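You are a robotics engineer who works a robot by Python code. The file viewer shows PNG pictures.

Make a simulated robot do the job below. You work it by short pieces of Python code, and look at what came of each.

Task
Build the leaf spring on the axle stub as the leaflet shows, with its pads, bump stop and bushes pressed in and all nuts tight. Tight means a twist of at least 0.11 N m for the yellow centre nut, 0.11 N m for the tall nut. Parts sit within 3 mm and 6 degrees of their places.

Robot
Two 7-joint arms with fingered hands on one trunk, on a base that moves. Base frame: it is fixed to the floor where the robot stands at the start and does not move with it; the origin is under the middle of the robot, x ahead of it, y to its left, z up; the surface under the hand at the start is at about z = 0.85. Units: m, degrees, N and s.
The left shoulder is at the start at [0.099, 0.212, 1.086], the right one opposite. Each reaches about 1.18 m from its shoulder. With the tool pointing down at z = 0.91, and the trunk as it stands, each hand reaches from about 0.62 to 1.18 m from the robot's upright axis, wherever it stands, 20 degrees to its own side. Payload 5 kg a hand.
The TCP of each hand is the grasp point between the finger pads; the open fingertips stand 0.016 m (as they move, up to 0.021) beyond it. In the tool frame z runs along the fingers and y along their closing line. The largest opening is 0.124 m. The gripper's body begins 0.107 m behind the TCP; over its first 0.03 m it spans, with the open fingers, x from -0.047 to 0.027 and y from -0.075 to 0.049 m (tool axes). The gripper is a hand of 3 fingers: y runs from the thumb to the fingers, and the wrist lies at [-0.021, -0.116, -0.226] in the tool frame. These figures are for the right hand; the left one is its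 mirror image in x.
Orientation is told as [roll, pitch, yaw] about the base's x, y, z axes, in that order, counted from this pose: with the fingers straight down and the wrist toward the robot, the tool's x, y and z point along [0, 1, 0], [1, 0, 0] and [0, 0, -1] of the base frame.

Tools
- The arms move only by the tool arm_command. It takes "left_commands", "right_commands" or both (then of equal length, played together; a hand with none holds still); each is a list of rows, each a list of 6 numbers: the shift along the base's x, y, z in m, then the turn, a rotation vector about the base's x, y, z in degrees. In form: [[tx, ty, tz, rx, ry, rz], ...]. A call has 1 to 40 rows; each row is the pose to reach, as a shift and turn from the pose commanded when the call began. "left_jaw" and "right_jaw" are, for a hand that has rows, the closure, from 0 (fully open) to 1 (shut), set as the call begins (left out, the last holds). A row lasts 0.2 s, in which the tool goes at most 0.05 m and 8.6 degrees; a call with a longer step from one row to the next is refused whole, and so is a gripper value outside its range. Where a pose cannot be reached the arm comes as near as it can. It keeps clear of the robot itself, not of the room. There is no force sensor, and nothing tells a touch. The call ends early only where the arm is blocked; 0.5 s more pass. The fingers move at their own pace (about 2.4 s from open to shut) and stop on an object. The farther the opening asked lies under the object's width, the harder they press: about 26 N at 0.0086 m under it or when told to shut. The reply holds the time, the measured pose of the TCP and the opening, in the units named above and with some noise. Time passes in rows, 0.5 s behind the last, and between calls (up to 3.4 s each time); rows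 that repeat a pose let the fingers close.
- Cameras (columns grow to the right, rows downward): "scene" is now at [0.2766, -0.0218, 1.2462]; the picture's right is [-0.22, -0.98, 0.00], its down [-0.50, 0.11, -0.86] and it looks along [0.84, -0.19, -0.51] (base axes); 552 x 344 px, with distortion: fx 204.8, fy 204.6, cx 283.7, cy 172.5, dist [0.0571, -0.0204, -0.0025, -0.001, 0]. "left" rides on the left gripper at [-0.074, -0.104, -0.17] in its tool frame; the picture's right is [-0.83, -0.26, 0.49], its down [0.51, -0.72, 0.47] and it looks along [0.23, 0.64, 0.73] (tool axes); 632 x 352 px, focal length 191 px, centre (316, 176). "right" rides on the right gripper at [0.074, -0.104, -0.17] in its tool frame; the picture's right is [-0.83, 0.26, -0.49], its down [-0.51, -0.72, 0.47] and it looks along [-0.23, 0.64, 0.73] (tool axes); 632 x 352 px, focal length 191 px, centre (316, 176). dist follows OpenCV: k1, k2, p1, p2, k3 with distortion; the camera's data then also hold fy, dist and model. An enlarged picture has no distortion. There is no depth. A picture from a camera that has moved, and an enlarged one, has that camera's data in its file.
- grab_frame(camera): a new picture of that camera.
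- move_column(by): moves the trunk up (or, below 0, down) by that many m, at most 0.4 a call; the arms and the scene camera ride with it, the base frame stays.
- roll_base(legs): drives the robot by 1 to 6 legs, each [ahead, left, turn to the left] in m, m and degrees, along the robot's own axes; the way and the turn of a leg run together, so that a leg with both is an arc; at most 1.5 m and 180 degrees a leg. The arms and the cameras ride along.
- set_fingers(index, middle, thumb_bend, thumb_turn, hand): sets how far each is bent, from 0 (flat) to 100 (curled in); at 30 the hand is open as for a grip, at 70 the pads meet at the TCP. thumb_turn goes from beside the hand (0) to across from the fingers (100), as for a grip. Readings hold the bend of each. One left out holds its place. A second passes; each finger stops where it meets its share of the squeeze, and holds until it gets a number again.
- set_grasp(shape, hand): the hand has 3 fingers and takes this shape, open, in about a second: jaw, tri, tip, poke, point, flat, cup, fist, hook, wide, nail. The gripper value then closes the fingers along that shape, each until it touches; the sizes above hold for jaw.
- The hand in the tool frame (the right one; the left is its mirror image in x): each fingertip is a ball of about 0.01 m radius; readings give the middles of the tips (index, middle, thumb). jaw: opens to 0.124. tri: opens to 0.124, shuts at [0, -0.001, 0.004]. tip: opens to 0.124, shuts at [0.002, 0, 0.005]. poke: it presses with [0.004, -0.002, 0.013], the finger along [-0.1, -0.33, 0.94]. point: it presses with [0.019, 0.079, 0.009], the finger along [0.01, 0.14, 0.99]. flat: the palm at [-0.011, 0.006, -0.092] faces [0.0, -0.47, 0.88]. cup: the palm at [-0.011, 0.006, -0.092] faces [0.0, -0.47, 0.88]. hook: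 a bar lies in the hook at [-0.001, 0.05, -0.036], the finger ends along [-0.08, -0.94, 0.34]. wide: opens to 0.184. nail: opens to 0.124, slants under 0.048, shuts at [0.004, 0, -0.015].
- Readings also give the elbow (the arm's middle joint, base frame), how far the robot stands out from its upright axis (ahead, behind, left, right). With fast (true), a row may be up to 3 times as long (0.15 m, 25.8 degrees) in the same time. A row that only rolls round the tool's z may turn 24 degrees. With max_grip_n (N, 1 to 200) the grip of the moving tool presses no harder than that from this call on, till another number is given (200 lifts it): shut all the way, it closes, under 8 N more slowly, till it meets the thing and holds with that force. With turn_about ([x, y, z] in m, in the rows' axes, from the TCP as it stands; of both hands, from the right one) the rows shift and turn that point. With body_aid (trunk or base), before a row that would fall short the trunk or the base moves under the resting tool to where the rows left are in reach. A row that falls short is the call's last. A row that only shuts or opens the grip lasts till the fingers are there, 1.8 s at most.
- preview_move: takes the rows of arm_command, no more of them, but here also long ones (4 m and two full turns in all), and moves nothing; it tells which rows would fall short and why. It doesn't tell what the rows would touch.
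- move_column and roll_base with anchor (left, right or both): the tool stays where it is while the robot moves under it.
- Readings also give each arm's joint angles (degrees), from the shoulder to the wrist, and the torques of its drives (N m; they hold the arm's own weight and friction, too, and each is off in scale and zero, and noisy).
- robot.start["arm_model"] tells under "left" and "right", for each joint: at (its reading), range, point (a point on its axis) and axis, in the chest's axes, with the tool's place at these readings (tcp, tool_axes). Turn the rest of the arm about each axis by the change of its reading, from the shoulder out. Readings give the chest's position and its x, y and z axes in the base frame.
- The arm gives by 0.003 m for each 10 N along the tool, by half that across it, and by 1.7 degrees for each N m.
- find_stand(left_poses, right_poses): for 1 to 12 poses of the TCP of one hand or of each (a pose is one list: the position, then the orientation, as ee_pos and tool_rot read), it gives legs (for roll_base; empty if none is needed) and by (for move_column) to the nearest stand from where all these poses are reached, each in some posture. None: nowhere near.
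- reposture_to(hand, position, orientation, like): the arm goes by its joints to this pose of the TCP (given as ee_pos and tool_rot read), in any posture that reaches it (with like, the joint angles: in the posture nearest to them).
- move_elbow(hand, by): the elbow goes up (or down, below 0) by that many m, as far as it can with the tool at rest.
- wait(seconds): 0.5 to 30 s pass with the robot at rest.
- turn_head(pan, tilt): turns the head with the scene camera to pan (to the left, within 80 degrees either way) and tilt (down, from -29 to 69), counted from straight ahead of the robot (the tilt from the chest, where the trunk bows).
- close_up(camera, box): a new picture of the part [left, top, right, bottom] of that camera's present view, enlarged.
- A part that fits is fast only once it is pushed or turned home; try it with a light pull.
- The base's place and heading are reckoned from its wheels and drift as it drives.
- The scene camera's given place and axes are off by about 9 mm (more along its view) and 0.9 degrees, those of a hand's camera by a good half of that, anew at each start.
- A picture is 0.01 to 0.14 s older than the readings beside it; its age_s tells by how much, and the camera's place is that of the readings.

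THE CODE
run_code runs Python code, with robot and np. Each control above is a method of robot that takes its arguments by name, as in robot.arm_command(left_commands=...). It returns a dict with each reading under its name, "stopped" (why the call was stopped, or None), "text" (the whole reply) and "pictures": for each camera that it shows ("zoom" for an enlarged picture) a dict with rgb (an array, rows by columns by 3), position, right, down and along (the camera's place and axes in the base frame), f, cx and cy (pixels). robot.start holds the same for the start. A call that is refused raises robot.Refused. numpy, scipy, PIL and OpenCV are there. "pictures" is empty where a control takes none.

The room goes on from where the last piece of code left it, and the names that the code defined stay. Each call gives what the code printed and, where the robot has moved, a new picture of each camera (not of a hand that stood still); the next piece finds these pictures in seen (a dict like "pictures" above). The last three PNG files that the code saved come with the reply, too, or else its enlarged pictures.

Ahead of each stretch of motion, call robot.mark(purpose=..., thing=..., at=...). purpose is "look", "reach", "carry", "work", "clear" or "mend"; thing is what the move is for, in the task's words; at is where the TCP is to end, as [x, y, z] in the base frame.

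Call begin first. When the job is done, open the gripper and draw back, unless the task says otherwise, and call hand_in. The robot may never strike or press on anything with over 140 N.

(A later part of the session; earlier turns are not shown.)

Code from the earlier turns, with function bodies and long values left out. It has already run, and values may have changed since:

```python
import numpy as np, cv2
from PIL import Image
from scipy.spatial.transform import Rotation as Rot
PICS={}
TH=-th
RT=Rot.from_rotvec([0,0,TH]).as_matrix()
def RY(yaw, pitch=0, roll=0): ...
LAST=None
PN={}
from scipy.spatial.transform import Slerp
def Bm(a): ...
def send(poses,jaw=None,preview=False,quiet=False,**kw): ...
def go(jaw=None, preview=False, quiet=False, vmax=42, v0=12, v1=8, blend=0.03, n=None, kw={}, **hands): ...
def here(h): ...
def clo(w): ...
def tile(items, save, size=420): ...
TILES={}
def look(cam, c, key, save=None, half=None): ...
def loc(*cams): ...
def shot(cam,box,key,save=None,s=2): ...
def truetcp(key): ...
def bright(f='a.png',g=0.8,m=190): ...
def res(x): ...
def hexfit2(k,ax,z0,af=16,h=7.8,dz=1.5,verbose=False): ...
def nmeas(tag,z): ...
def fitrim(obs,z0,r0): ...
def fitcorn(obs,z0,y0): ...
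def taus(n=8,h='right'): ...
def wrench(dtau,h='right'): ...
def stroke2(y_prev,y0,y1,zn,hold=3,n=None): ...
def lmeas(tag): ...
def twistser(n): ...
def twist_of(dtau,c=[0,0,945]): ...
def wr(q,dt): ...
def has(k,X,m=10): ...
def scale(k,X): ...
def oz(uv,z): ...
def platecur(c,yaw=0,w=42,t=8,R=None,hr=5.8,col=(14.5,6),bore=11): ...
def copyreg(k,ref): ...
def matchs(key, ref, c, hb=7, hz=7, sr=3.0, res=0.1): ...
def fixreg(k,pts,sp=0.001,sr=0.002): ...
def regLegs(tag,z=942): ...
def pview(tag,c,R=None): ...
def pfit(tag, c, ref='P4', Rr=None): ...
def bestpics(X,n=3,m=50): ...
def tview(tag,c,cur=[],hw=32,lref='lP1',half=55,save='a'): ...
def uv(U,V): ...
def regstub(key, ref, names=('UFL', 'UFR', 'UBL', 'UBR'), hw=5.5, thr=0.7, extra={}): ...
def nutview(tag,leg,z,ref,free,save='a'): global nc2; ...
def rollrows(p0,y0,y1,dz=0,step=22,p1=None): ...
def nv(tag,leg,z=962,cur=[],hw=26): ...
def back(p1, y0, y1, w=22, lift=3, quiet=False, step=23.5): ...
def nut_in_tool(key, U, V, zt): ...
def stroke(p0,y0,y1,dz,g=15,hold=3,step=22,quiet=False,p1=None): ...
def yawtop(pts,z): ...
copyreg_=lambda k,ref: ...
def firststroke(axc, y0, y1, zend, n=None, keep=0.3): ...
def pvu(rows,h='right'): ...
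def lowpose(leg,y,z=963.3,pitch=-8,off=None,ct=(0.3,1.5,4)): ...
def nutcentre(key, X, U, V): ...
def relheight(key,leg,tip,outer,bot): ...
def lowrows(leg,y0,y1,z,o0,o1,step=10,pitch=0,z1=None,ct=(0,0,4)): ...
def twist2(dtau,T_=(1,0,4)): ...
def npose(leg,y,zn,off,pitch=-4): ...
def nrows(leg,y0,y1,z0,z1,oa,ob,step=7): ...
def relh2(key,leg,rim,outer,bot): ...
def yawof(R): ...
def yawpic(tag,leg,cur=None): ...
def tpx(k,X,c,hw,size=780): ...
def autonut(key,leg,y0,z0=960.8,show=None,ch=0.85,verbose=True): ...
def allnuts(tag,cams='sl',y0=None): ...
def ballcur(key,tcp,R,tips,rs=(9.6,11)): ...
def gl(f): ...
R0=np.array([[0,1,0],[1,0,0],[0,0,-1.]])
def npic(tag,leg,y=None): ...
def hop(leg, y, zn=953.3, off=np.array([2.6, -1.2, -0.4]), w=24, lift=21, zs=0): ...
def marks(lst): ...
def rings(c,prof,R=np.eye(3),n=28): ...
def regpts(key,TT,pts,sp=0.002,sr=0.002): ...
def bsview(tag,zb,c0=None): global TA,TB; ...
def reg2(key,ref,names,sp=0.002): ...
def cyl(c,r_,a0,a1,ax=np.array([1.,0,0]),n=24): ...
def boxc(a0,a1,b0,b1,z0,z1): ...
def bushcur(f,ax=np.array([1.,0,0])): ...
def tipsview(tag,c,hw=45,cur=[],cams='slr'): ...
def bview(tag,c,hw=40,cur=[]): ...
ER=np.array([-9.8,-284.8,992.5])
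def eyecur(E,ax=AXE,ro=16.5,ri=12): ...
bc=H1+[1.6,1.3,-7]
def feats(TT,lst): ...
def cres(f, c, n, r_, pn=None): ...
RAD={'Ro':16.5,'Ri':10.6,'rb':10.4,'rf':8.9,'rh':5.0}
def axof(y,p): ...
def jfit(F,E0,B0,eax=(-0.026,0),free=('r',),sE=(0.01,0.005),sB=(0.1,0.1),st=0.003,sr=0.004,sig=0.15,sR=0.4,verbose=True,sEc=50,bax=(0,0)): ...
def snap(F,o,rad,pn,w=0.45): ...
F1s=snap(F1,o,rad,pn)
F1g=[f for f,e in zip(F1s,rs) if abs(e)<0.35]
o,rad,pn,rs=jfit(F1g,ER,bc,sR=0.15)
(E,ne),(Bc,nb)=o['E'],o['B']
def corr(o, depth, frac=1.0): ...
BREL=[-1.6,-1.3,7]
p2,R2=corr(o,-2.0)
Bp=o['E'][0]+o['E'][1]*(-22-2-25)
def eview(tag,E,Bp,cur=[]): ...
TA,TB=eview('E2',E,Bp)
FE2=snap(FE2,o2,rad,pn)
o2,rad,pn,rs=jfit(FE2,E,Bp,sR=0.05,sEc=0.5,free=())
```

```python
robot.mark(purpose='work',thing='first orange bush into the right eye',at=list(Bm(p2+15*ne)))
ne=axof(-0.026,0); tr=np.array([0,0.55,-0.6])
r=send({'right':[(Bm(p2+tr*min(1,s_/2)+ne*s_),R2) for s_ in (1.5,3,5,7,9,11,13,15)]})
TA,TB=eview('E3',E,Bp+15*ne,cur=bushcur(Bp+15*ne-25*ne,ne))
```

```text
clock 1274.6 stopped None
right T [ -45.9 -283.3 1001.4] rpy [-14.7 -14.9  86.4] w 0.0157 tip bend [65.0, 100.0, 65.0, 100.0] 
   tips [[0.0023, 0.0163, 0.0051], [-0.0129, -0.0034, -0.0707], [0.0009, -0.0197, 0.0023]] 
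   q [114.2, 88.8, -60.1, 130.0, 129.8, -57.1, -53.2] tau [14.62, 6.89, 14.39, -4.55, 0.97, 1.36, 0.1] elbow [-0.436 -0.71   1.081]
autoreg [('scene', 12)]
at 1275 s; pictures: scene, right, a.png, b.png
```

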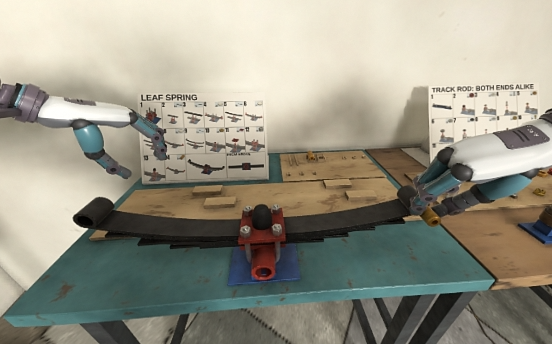

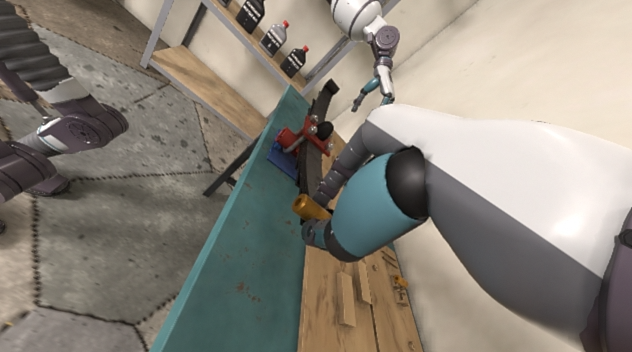

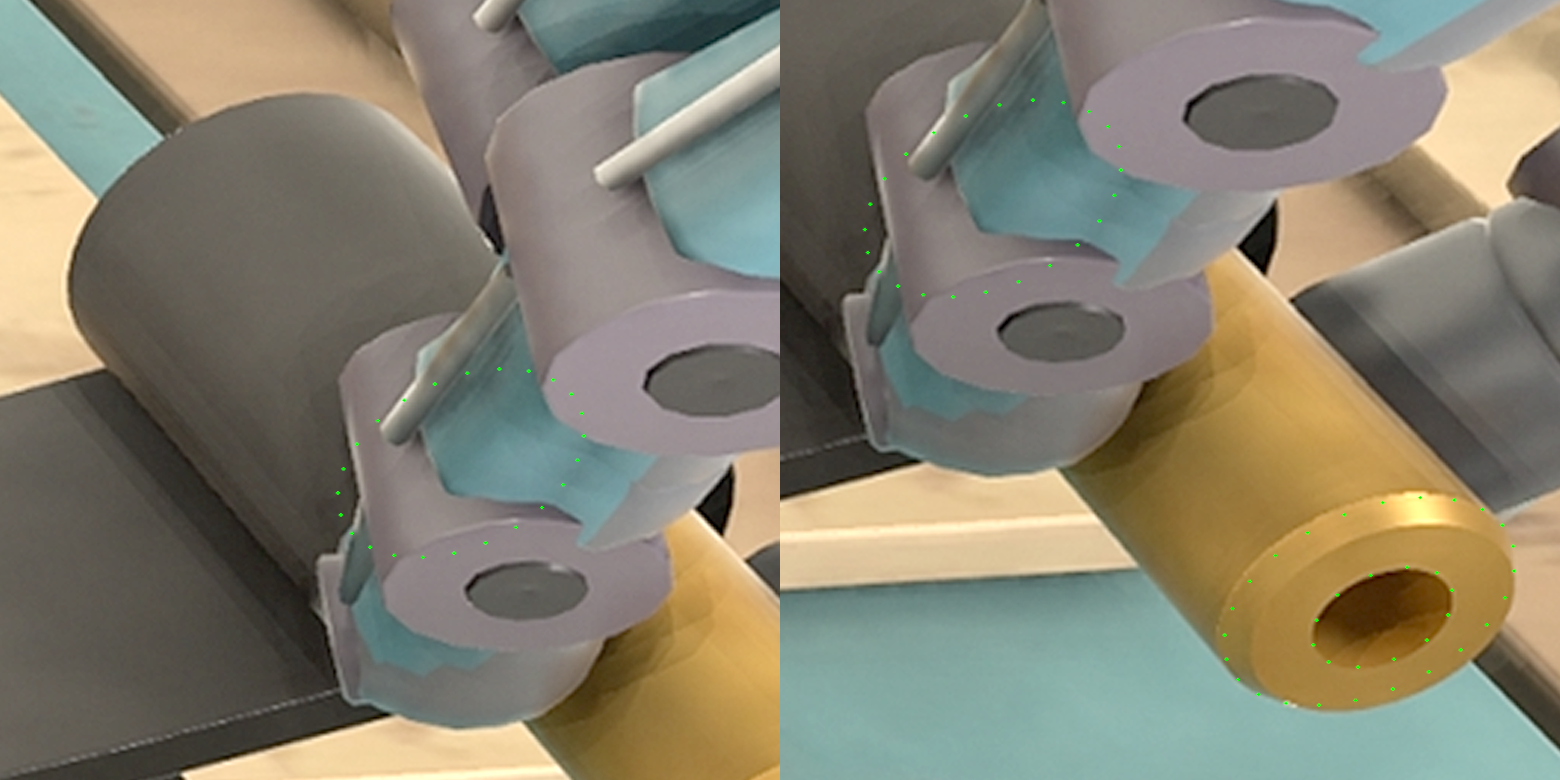

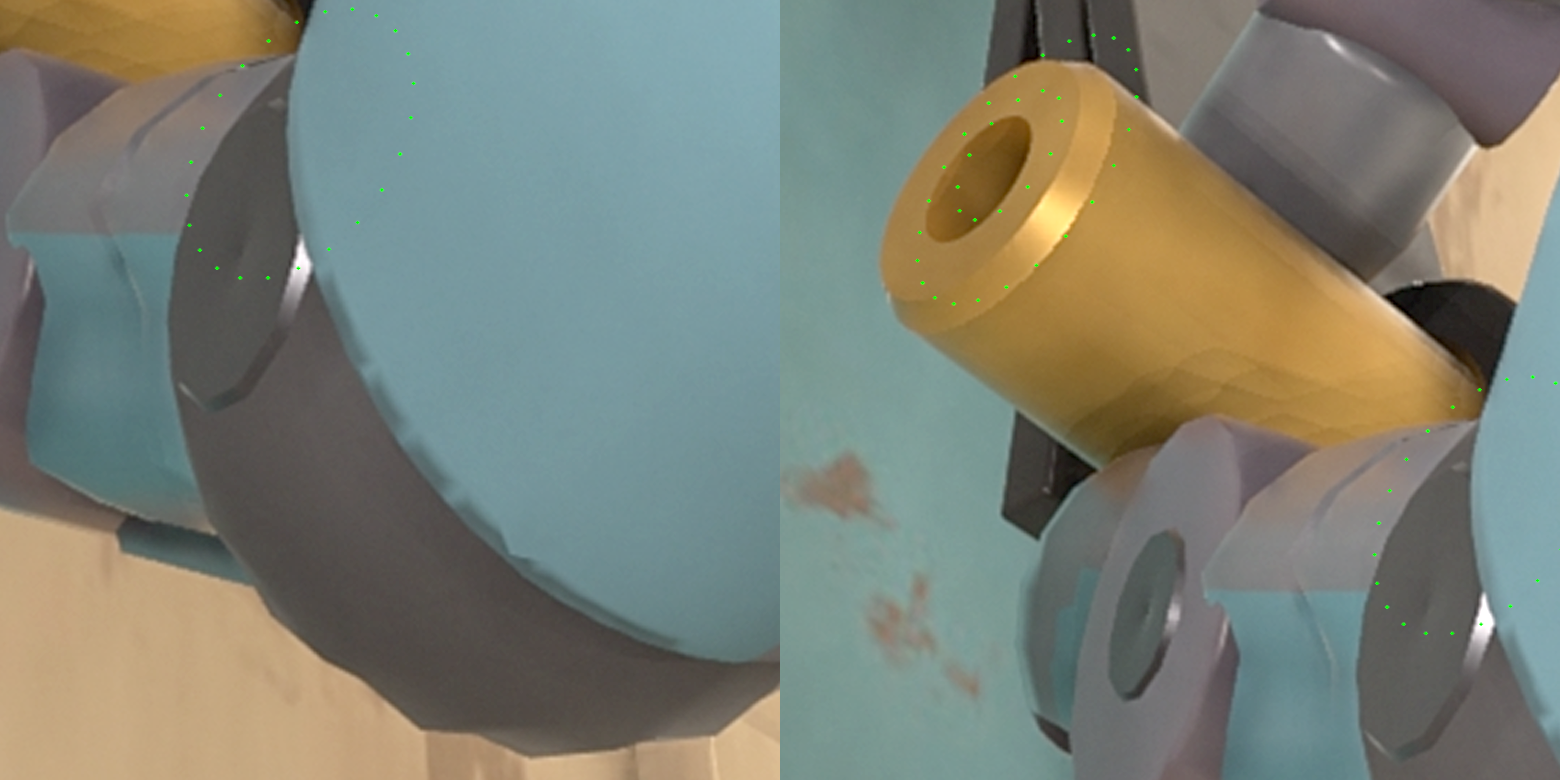

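```python
pI,RI=here('right'); print(pI)
Ec=pI+np.array([1.6,1.3,-7])+ne*(25-12.6+22); print('eye centre (cmd coords)',Ec)
def dcyl(P,c,n,r_,h):
    w=P-c; s_=w@n; q=np.linalg.norm(w-s_*n); return np.hypot(max(abs(s_)-h,0),max(q-r_,0))
def swing(pI,RI,Ec,ne,depth,Rend,w1=106,w0=17,lift=14,n=14):
    Bc=Ec+ne*(depth-22-25); front=Bc-25*ne; pend=(front+Ec+22*ne)/2+[0,0,3.5]
    sl=Slerp([0,1],Rot.from_matrix([RI,Rend])); rows=[]
    U=np.r_[0,0,0,np.interp(np.arange(1,n-2),[0,1,n-4,n-3],[0,0.05,0.95,1])]
    Z=np.r_[0,0.1,0.5,np.sin(np.pi*np.clip(0.3+0.7*np.arange(1,n-2)/(n-3),0,1))]
    for i in range(n):
        p=pI+(pend-pI)*U[i]+[0,0,lift*Z[i]]; R=sl(U[i]).as_matrix(); rows.append((p,R)); w=min(w1,w0+52*0.2*(i+0.5))
        out=[]
        for t_,r_ in (([2,w/2+10,4.5],9.6),([0,-w/2-10.5,3],11)):
            P=p+(R@np.array(t_))@RT; out+=[dcyl(P,Ec,ne,16.7,22)-r_,dcyl(P,Bc,ne,10.4,25)-r_,P[2]-r_-1.5]
        print(i,round(U[i],2),round(w),p.round(1),np.round(out,1))
    return rows
RP=RY(-1.5)
rowsP=swing(pI,RI,Ec,ne,12.6,RP,n=16)
pvu([(Bm(p),R) for p,R in rowsP])
```

```text
[ -45.5952 -284.4112  999.0562]
eye centre (cmd coords) [  -9.6069 -284.0053  992.0562]
0 0.0 22 [ -45.6 -284.4  999.1] [  5.3   1.7 988.7   3.7   0.1 978.2]
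1 0.0 33 [ -45.6 -284.4 1000.5] [  7.9   7.4 991.5   6.2   5.1 978.2]
2 0.0 43 [ -45.6 -284.4 1006.1] [ 13.2  15.  998.4   9.7  10.2 982.5]
3 0.05 53 [ -44.7 -284.4 1011.4] [  18.2   22.8 1005.1   15.1   15.6  986.5]
4 0.13 64 [ -43.3 -284.3 1012. ] [  21.1   27.3 1006.8   21.    19.5  986. ]
5 0.21 74 [ -41.9 -284.2 1012.2] [  24.4   30.7 1007.9   26.9   22.5  985.3]
6 0.3 85 [ -40.5 -284.1 1012. ] [  26.6   32.9 1008.3   33.    24.5  984.5]
7 0.38 95 [ -39.1 -284.1 1011.4] [  27.2   35.3 1007.9   39.    25.2  983.7]
8 0.46 105 [ -37.7 -284.  1010.4] [  26.2   38.4 1006.8   45.1   25.9  982.9]
9 0.54 106 [ -36.2 -283.9 1009.1] [  20.4   37.7 1004.    46.5   22.5  982.9]
10 0.62 106 [ -34.8 -283.9 1007.4] [  14.2   37.3 1000.7   47.6   19.1  982.9]
11 0.7 106 [ -33.4 -283.8 1005.4] [  9.3  37.7 996.9  48.5  16.1 982.6]
12 0.79 106 [ -32.  -283.7 1003.1] [  7.2  38.9 992.8  49.3  13.9 982.3]
13 0.87 106 [ -30.6 -283.6 1000.7] [  9.   40.7 988.4  50.   12.7 981.8]
14 0.95 106 [ -29.2 -283.6  998.1] [ 11.6  43.  983.7  49.8  12.4 981.3]
15 1.0 106 [ -28.3 -283.5  995.6] [ 12.7  44.1 980.   49.2  11.8 980.1]
16 every row is in reach
at 1275 s; pictures: scene
```

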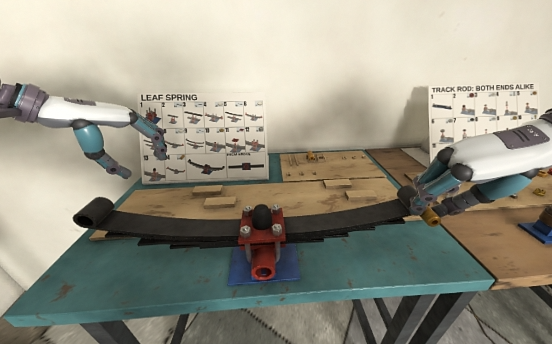

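```python
robot.mark(purpose='reach',thing='end face of the first orange bush',at=list(Bm(rowsP[-1][0])))
r=send({'right':[(Bm(p),R) for p,R in rowsP]},jaw={'right':clo(104)},max_grip_n=30)
loc('scene')
look('scene',[-35,-283,995],'sE4',half=40); look('right',[-35,-283,995],'rE4',half=70)
tile([(k,[-35,-283,995],65,[]) for k in ('sE4','rE4')],'a',size=780); bright('a.png'); TA=dict(TILES)
```

```text
clock 1280.1 stopped None
right T [ -28.2 -283.5  996.4] rpy [ 0.3  0.1 -1.6] w 0.1072 tip bend [35.0, 93.0, 36.0, 98.0] 
   tips [[0.0002, 0.0622, 0.0059], [-0.0128, -0.0038, -0.057], [-0.0007, -0.0629, 0.0035]] 
   q [126.0, 74.4, -62.5, 141.7, 76.7, -92.1, 65.7] tau [19.27, 0.59, 12.16, -5.75, -0.84, 0.72, -0.06] elbow [-0.322 -0.685  1.086]
autoreg [('scene', 21)]
at 1280 s; pictures: scene, right, a.png
```

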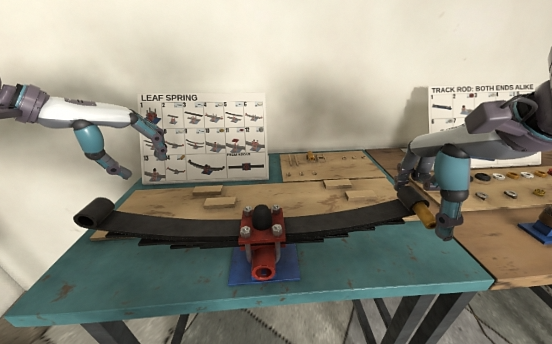

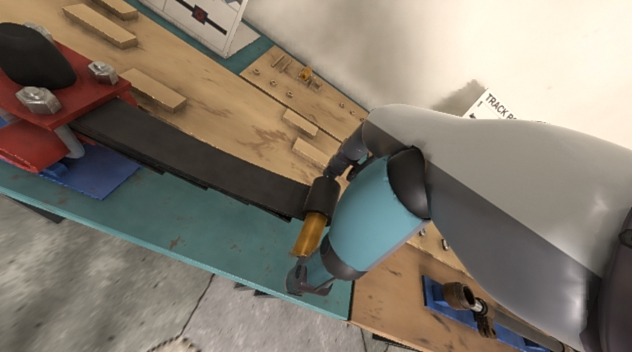

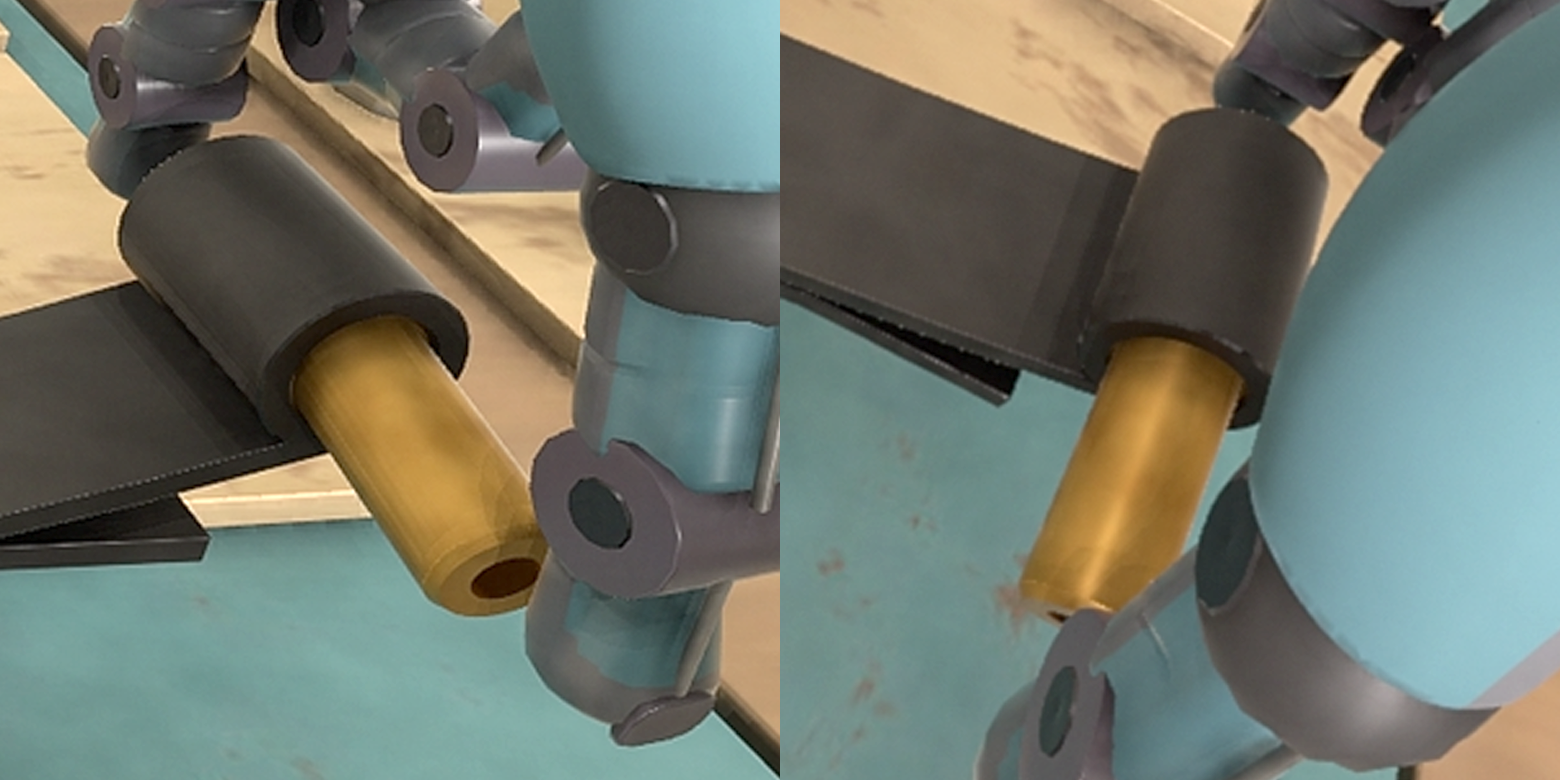

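```python
F4=feats(TA,[('E','c',21.5,'Ro',[(118,235),(128,198),(160,162),(200,141),(235,135),(275,141)]),('E','s',0,'Ro',[(135,278),(340,196),(400,256)]),
 ('E','c',-21.5,'Ro',[(458,307),(468,340),(460,370),(300,335),(345,305),(400,289)]),
 ('B','s',0,'rb',[(335,460),(375,520),(420,587),(470,392),(505,443)]),
 ('B','c',-25,'rh',[(472,587),(485,568),(515,558),(530,588),(495,599)]),('B','c',-25,'rf',[(470,616),(500,615),(525,604)]),
 ('E','c',21.5,'Ro',[(1168,122),(1200,109),(1240,109),(1280,122),(1315,150),(1327,180)]),('E','s',0,'Ro',[(1142,163),(1316,255)]),('E','c',-21.5,'Ro',[(1235,429),(1253,424),(1150,320),(1200,329),(1245,352)]),
 ('B','s',0,'rb',[(1090,410),(1060,485),(1025,572),(1225,435),(1205,495),(1192,535)])])
o4,rad,pn,rs=jfit(F4,E,E+[-35,0,-3],sR=0.05,sEc=1.0,sB=(0.3,0.3),st=0.006)
F4=snap(F4,o4,rad,pn,w=0.6); o4,rad,pn,rs=jfit(F4,E,E+[-35,0,-3],sR=0.05,sEc=1.0,sB=(0.3,0.3),st=0.006); print(rs.round(2))
for q in pn: PN[q]=pn[q]
(E4,ne4),(B4,nb4)=o4['E'],o4['B']; print('front face',(B4-25*nb4).round(1))
cur=eyecur(E4,ne4)+bushcur(B4-25*nb4,nb4)
k='rE4'; t,R=PICS[k]['tcp']; tt=truetcp(k); print('tcp',tt.round(1),'cmd',here('right')[0].round(1))
tips=LAST['right_fingertips']
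tile([(k,[-35,-283,995],65,cur+ballcur(k,tt,R,tips)) for k in ('sE4','rE4')],'a',size=780); bright('a.png')
```

```text
eye [ -11.1  -279.53  997.07] [1.    0.004 0.004] bush [ -48.07 -277.58  995.78] [ 0.988 -0.037  0.149] {'Ro': np.float64(16.57), 'Ri': np.float64(10.7), 'rb': np.float64(10.44), 'rf': np.float64(9.2), 'rh': np.float64(4.88)}
tip depth, off b, off z, yaw, pitch [ 9.75  1.07  2.49 -2.32  8.32] +- [0.4  0.42 0.55 0.46 0.61] rms 0.195 max 0.44
cam [-1.1  5.1  2.7] [ 0.   -0.11 -0.11]
eye [ -10.96 -279.91  996.72] [ 1.    -0.003  0.005] bush [ -47.84 -277.81  995.35] [ 0.989 -0.041  0.142] {'Ro': np.float64(16.54), 'Ri': np.float64(10.7), 'rb': np.float64(10.4), 'rf': np.float64(9.2), 'rh': np.float64(4.86)}
tip depth, off b, off z, yaw, pitch [ 9.85  1.03  2.22 -2.2   7.85] +- [0.39 0.41 0.53 0.46 0.6 ] rms 0.205 max 0.87
cam [-0.2  4.8  2.2] [ 0.03  0.01 -0.11]
[-0.12 -0.14  0.3   0.87  0.07 -0.13 -0.16 -0.2  -0.28 -0.    0.    0.12 -0.1  -0.19  0.33  0.02 -0.08  0.02  0.07 -0.03  0.05  0.05 -0.01  0.01  0.01  0.06
  0.04 -0.04 -0.06  0.05  0.29 -0.09 -0.14 -0.09 -0.03  0.55  0.07 -0.21 -0.02 -0.12  0.01 -0.04 -0.    0.05 -0.42  0.07  0.18]
front face [ -72.6 -276.8  991.8]
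tcp [ -27.4 -279.   997.9] cmd [ -28.3 -283.5  995.6]
at 1280 s; pictures: a.png
```

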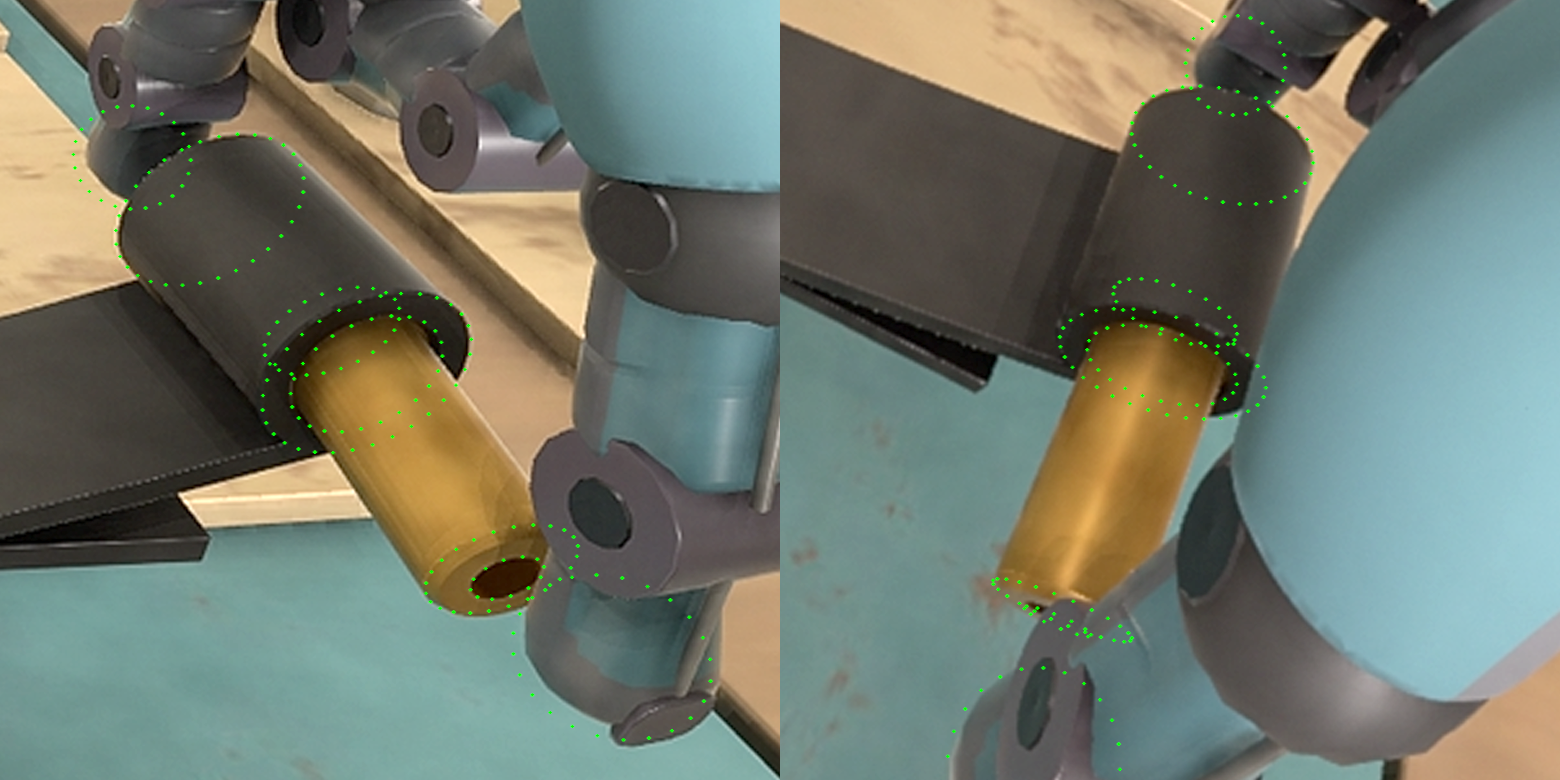

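```python
p0,_=here('right')
robot.mark(purpose='work',thing='press the first orange bush into the right eye',at=list(Bm(p0+[30,0,1.5])))
W=[(3,1,-2.2),(6.5,1.3,-3),(8.7,1.3,-2.8),(10.2,1.0,-1.2),(11.7,0.6,0.4),(13.5,0.3,1.6),(16,0,2.0),(18,0,2.0)]
r=send({'right':[(Bm(p0+np.array(w)),RP) for w in W]})
def pview(tag,c=[-30,-280,995],cur=[],hw=55):
    loc('scene'); look('scene',c,'s'+tag,half=34); look('right',c,'r'+tag,half=60)
    tile([(k+tag,c,hw,cur) for k in 'sr'],'a',size=780); bright('a.png'); return dict(TILES)
TA=pview('E5')
```

```text
clock 1282.2 stopped None
right T [ -11.2 -283.4  999.3] rpy [ 0.   0.  -1.7] w 0.1055 tip bend [35.0, 93.0, 37.0, 98.0] 
   tips [[0.0002, 0.0622, 0.0059], [-0.0128, -0.0038, -0.057], [0.0002, -0.0617, 0.0042]] 
   q [125.6, 72.8, -62.6, 139.6, 75.6, -92.3, 64.8] tau [20.81, 0.52, 13.07, -4.99, -1.07, 0.66, 0.1] elbow [-0.308 -0.678  1.083]
autoreg [('scene', 23)]
at 1282 s; pictures: scene, right, a.png
```

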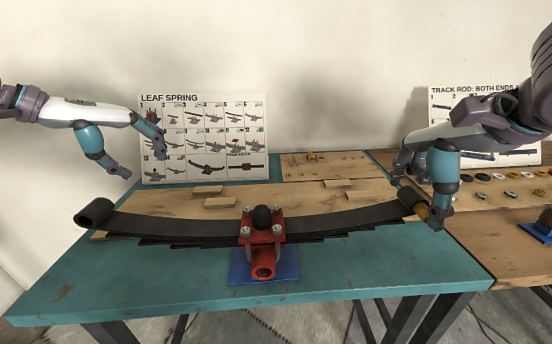

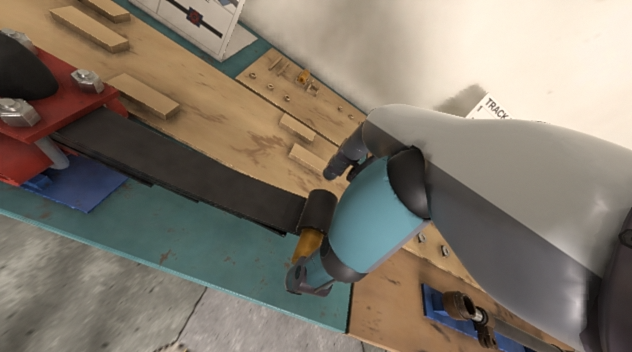

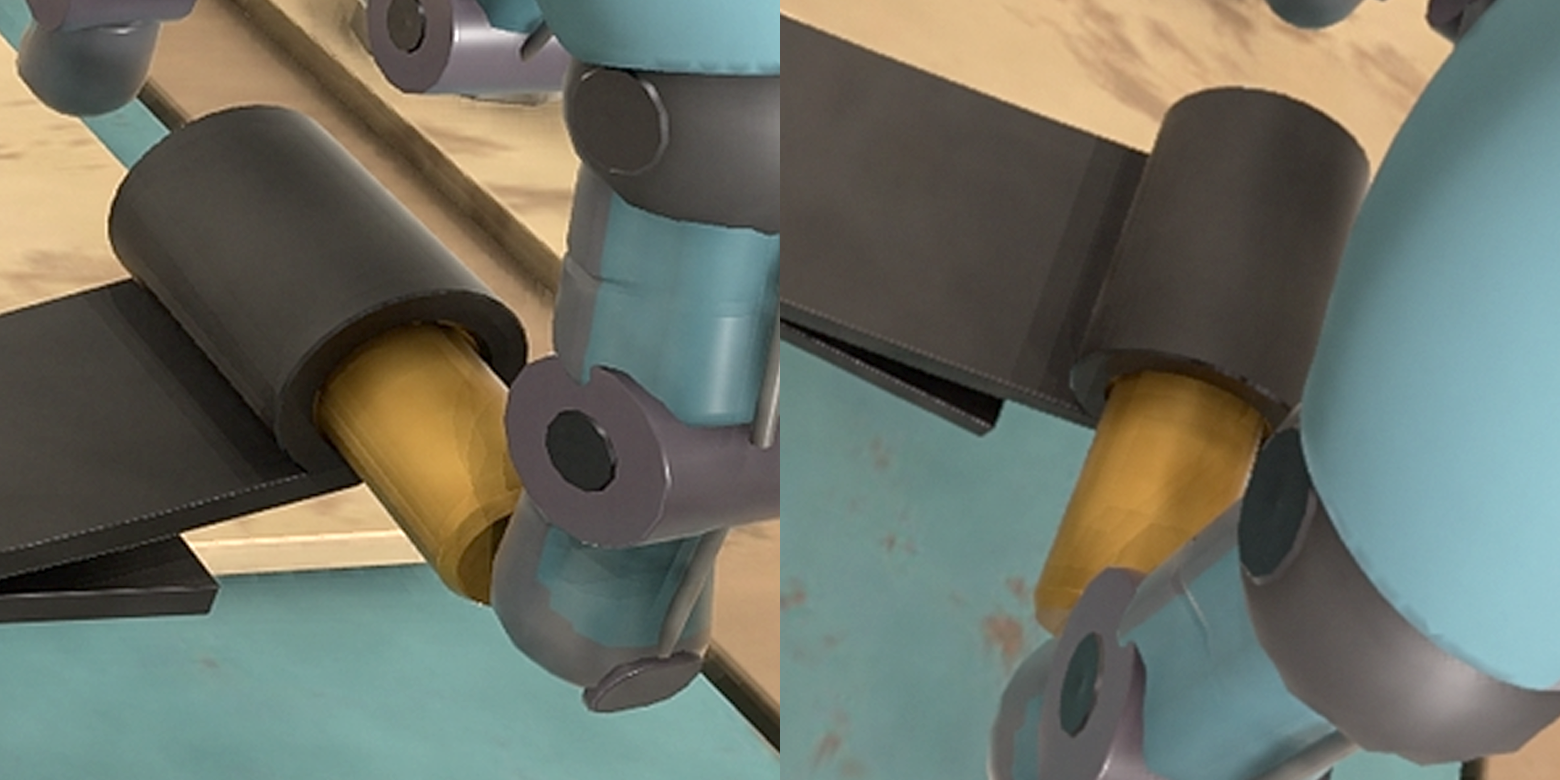

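```python
p1,_=here('right')
r=send({'right':[(Bm(p1+[0,-0.4,0]),RP)]},jaw={'right':clo(72)})
TA=pview('E6',c=[-18,-280,997],hw=50)
```

```text
clock 1284.3 stopped None
right T [ -11.2 -283.7  998.8] rpy [ 0.   0.  -1.7] w 0.0708 tip bend [46.0, 93.0, 48.0, 100.0] 
   tips [[0.0008, 0.0456, 0.0054], [-0.0128, -0.0038, -0.057], [0.0002, -0.0471, 0.0034]] 
   q [125.5, 72.9, -62.6, 139.7, 75.5, -92.3, 64.8] tau [19.8, 0.19, 12.78, -6.12, -0.89, 0.46, -0.13] elbow [-0.305 -0.679  1.087]
autoreg [('scene', 23)]
at 1284 s; pictures: scene, right, a.png
```

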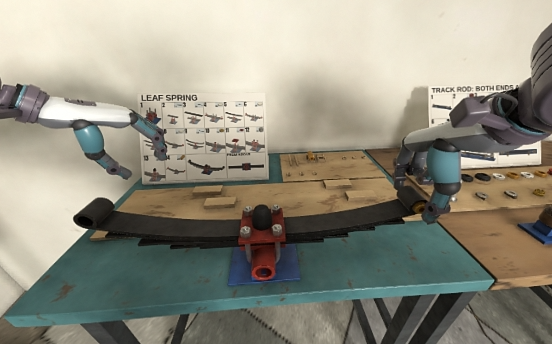

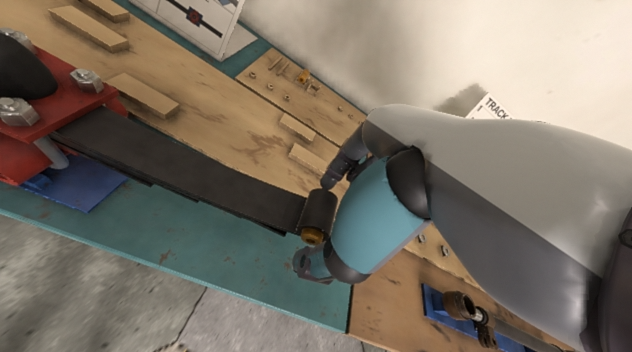

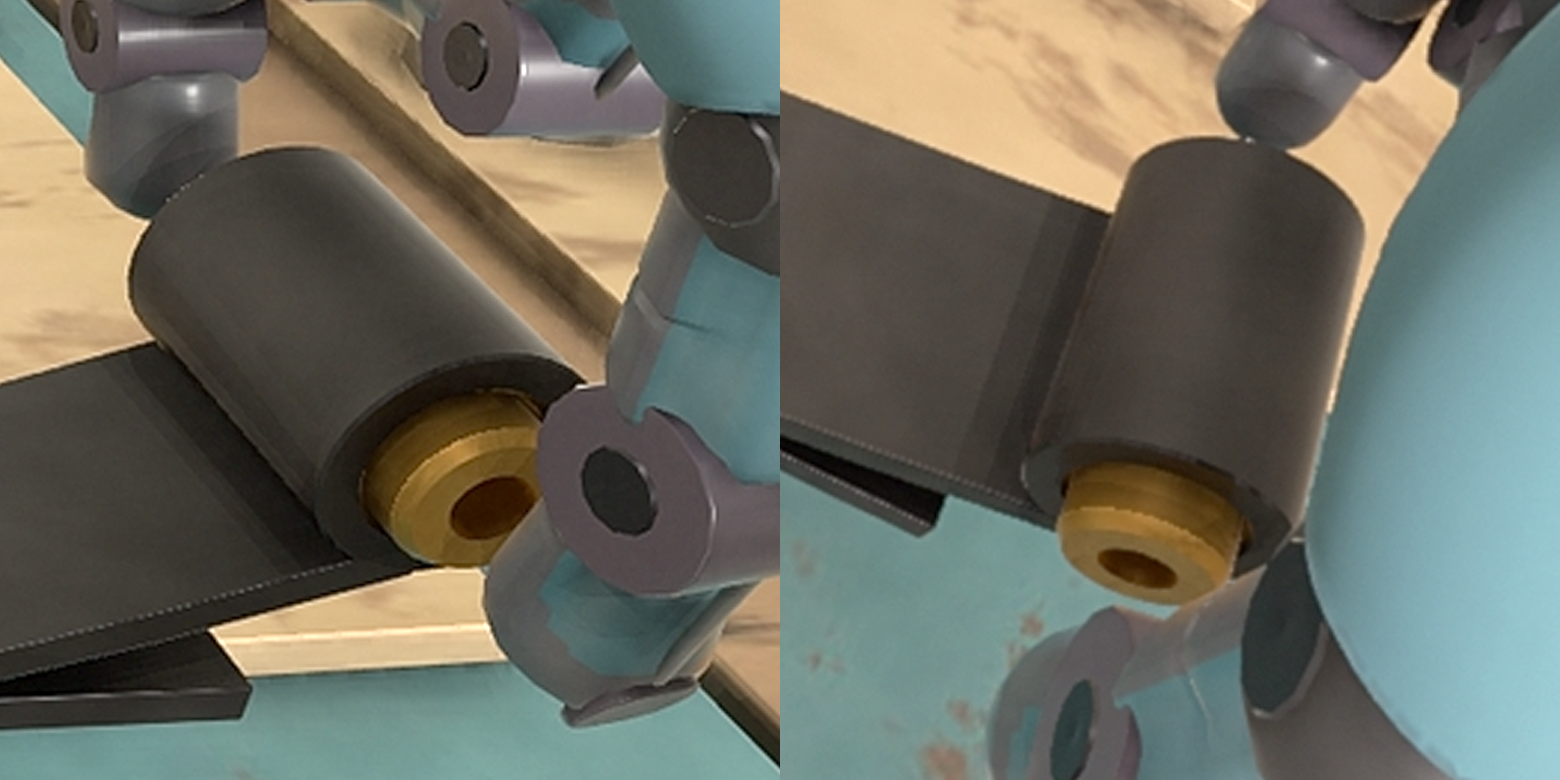

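```python
F6=feats(TA,[('E','c',21.5,'Ro',[(129,280),(138,237),(200,176),(245,153),(290,146),(330,153)]),('E','s',0,'Ro',[(150,333),(420,228),(500,306)]),
 ('E','c',-21.5,'Ro',[(570,372),(345,445),(400,393),(470,358),(520,353)]),
 ('B','c',-25,'rh',[(451,515),(465,490),(497,477),(525,482),(505,535),(470,537)]),('B','c',-25,'rf',[(440,563),(470,568)]),('B','c',-23.5,'rb',[(392,505),(420,465),(470,435),(515,427)]),
 ('E','c',21.5,'Ro',[(1130,170),(1160,145),(1200,136),(1300,158),(1345,193),(1363,230)]),('E','s',0,'Ro',[(1114,205),(1355,285)]),('E','c',-21.5,'Ro',[(1245,571),(1280,553),(1080,441),(1130,440),(1200,459)]),
 ('B','c',-25,'rh',[(1102,556),(1120,549),(1155,557),(1177,579),(1155,589),(1120,578)]),('B','c',-25,'rf',[(1100,584),(1140,601),(1180,605)]),('B','c',-23.5,'rb',[(1075,508),(1120,503),(1180,521),(1220,548)])])
kwf=dict(sR=0.05,sEc=1.0,sB=(0.02,0.02),st=0.006,bax=(-0.02,0))
o6,rad,pn,rs=jfit(F6,E,E+[-5,0,0],**kwf)
F6=snap(F6,o6,rad,pn,w=0.5); o6,rad,pn,rs=jfit(F6,E,E+[-5,0,0],**kwf); print(rs.round(2))
for q in pn: PN[q]=pn[q]
(E6,ne6),(B6,nb6)=o6['E'],o6['B']; print('front face',(B6-25*nb6).round(1))
cur=eyecur(E6,ne6)+bushcur(B6-25*nb6,nb6)
k='rE6'; t,R=PICS[k]['tcp']; tt=truetcp(k); print('tcp',tt.round(1),'cmd',here('right')[0].round(1))
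tips=LAST['right_fingertips']
tile([(k,[-18,-280,997],50,cur+ballcur(k,tt,R,tips)) for k in ('sE6','rE6')],'a',size=780); bright('a.png')
```

```text
eye [ -10.1  -279.85  996.73] [1.    0.002 0.004] bush [ -13.96 -280.53  994.95] [ 0.997 -0.05  -0.054] {'Ro': np.float64(16.41), 'Ri': np.float64(10.7), 'rb': np.float64(10.46), 'rf': np.float64(9.16), 'rh': np.float64(4.71)}
tip depth, off b, off z, yaw, pitch [43.06 -1.97 -3.23 -2.98 -3.35] +- [0.23 0.56 0.53 0.59 0.49] rms 0.256 max 1.05
cam [-1.1  4.2  2.3] [-0.02 -0.06  0.09]
eye [ -10.43 -279.84  996.88] [ 1.    -0.002  0.002] bush [ -14.19 -279.97  995.22] [ 0.998 -0.037 -0.048] {'Ro': np.float64(16.54), 'Ri': np.float64(10.7), 'rb': np.float64(10.46), 'rf': np.float64(9.16), 'rh': np.float64(4.79)}
tip depth, off b, off z, yaw, pitch [43.19 -1.01 -2.9  -2.   -2.85] +- [0.23 0.56 0.55 0.59 0.52] rms 0.277 max 1.41
cam [-1.1  4.3  2.4] [-0.01 -0.05  0.09]
[-0.11 -0.04  0.2   0.04  0.05  0.06 -0.06 -0.27 -0.38 -0.06 -0.16 -0.25  0.26  0.15 -0.07 -0.19 -0.18 -0.09  0.17  0.01 -0.28 -0.12  0.19  0.11  0.01  0.03
 -0.08  0.02  0.04 -0.02 -0.06  0.05  0.03  0.1   0.1  -1.41 -0.31  0.11 -0.04  0.02 -0.5  -0.58 -0.16  0.16  0.08 -0.02 -0.06 -0.07 -0.01  0.45  0.4   0.39]
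front face [ -39.1 -279.1  996.4]
tcp [ -12.  -278.8 1000.4] cmd [ -10.3 -283.9  997.6]
at 1284 s; pictures: a.png
```

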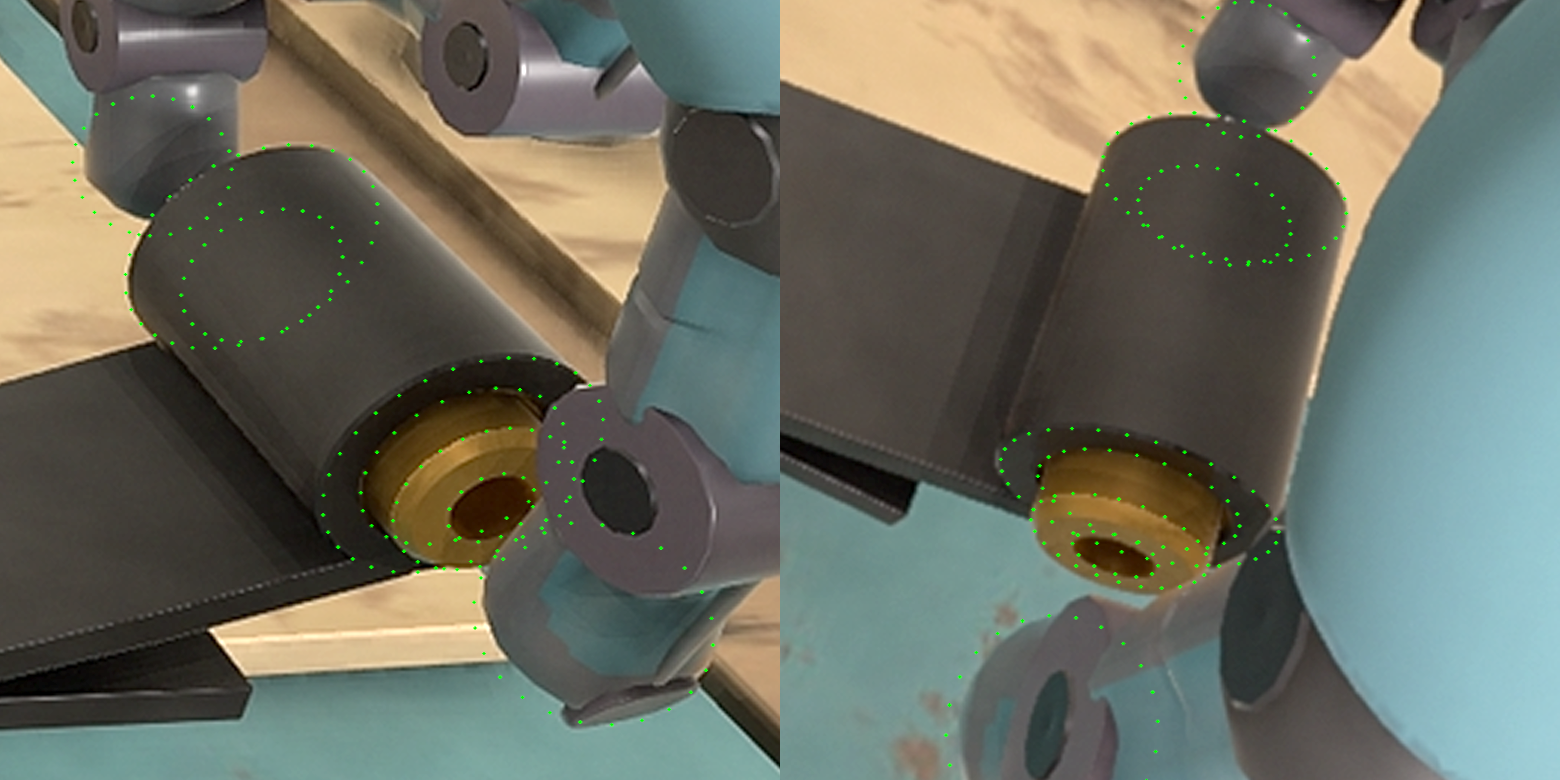

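```python
p1,_=here('right')
r=send({'right':[(Bm(p1+[x,-0.3,0]),RP) for x in (0,0.5,2,3.5,5,6)]},jaw={'right':clo(56)})
TA=pview('E7',c=[-18,-280,997],hw=50,cur=eyecur(E6,ne6)[:2]+bushcur(B6-25*nb6,ne6)[::2])
```

```text
clock 1286.6 stopped None
right T [  -3.2 -282.8  998.4] rpy [ 0.   0.  -1.7] w 0.0564 tip bend [51.0, 93.0, 51.0, 100.0] 
   tips [[-0.0003, 0.0377, 0.0057], [-0.0128, -0.0038, -0.057], [-0.0002, -0.0397, 0.0032]] 
   q [125.3, 72.3, -62.7, 138.8, 75.1, -92.3, 64.4] tau [20.56, 0.12, 12.83, -5.74, -1.15, 0.47, 0.11] elbow [-0.303 -0.681  1.085]
autoreg [('scene', 24)]
at 1287 s; pictures: scene, right, a.png
```

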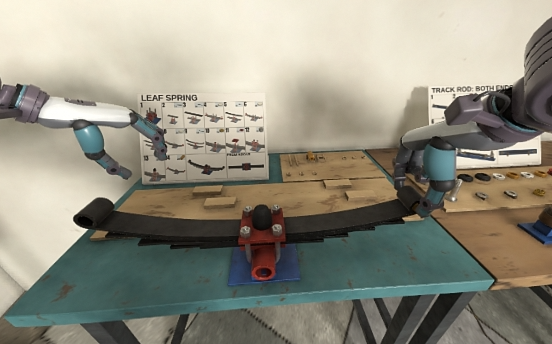

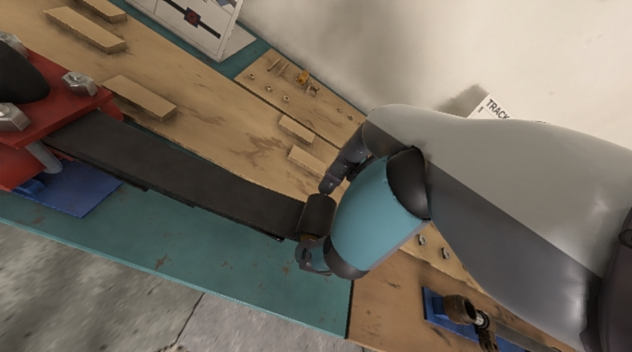

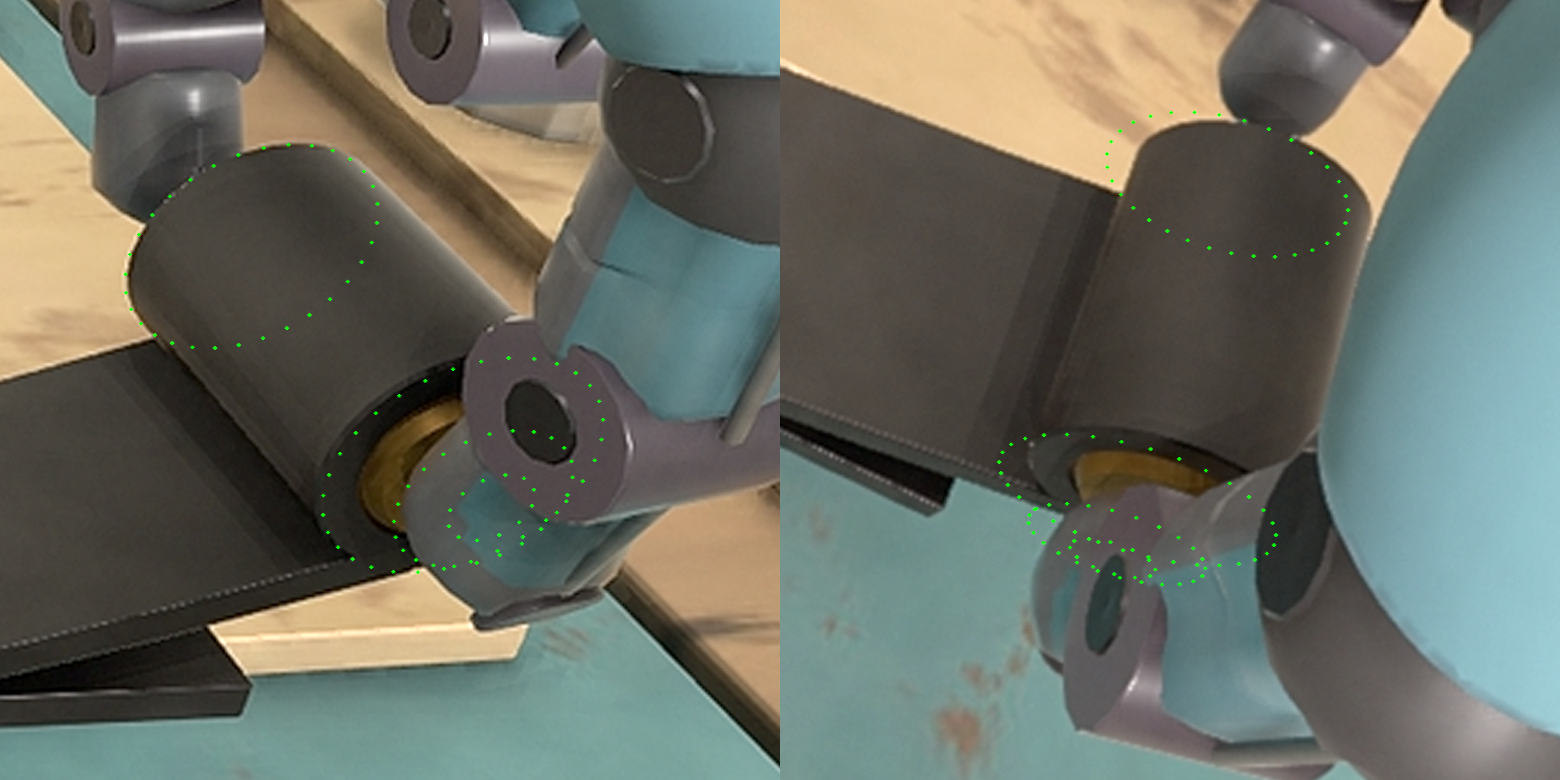

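```python
look('scene',[-33,-280,997],'sE7z',half=14); look('right',[-33,-280,997],'rE7z',half=22)
tile([('sE7z',[-33,-278,998],20,[]),('rE7z',[-33,-281,996],20,[])],'a',size=780); bright('a.png',0.65); TA=dict(TILES)
p=shot('scene',[170,152,268,186],'leaf_s'); 
p2_=shot('left',[0,0,632,352],'leaf_l')
im1=Image.fromarray(PICS['leaf_s']['rgb']); print(im1.size); im1.resize((1500,int(1500*im1.size[1]/im1.size[0])),Image.LANCZOS).save('b.png')
Image.fromarray(PICS['leaf_l']['rgb']).save('c.png')
print([k for k in PICS if 'leaf' in k.lower() or k.startswith('LF')][:30])
```

```text
(552, 347)
['leafl', 'leafr', 'leafS', 'leaf14', 'leaf_s', 'leaf_l']
at 1287 s; pictures: a.png, b.png, c.png
```

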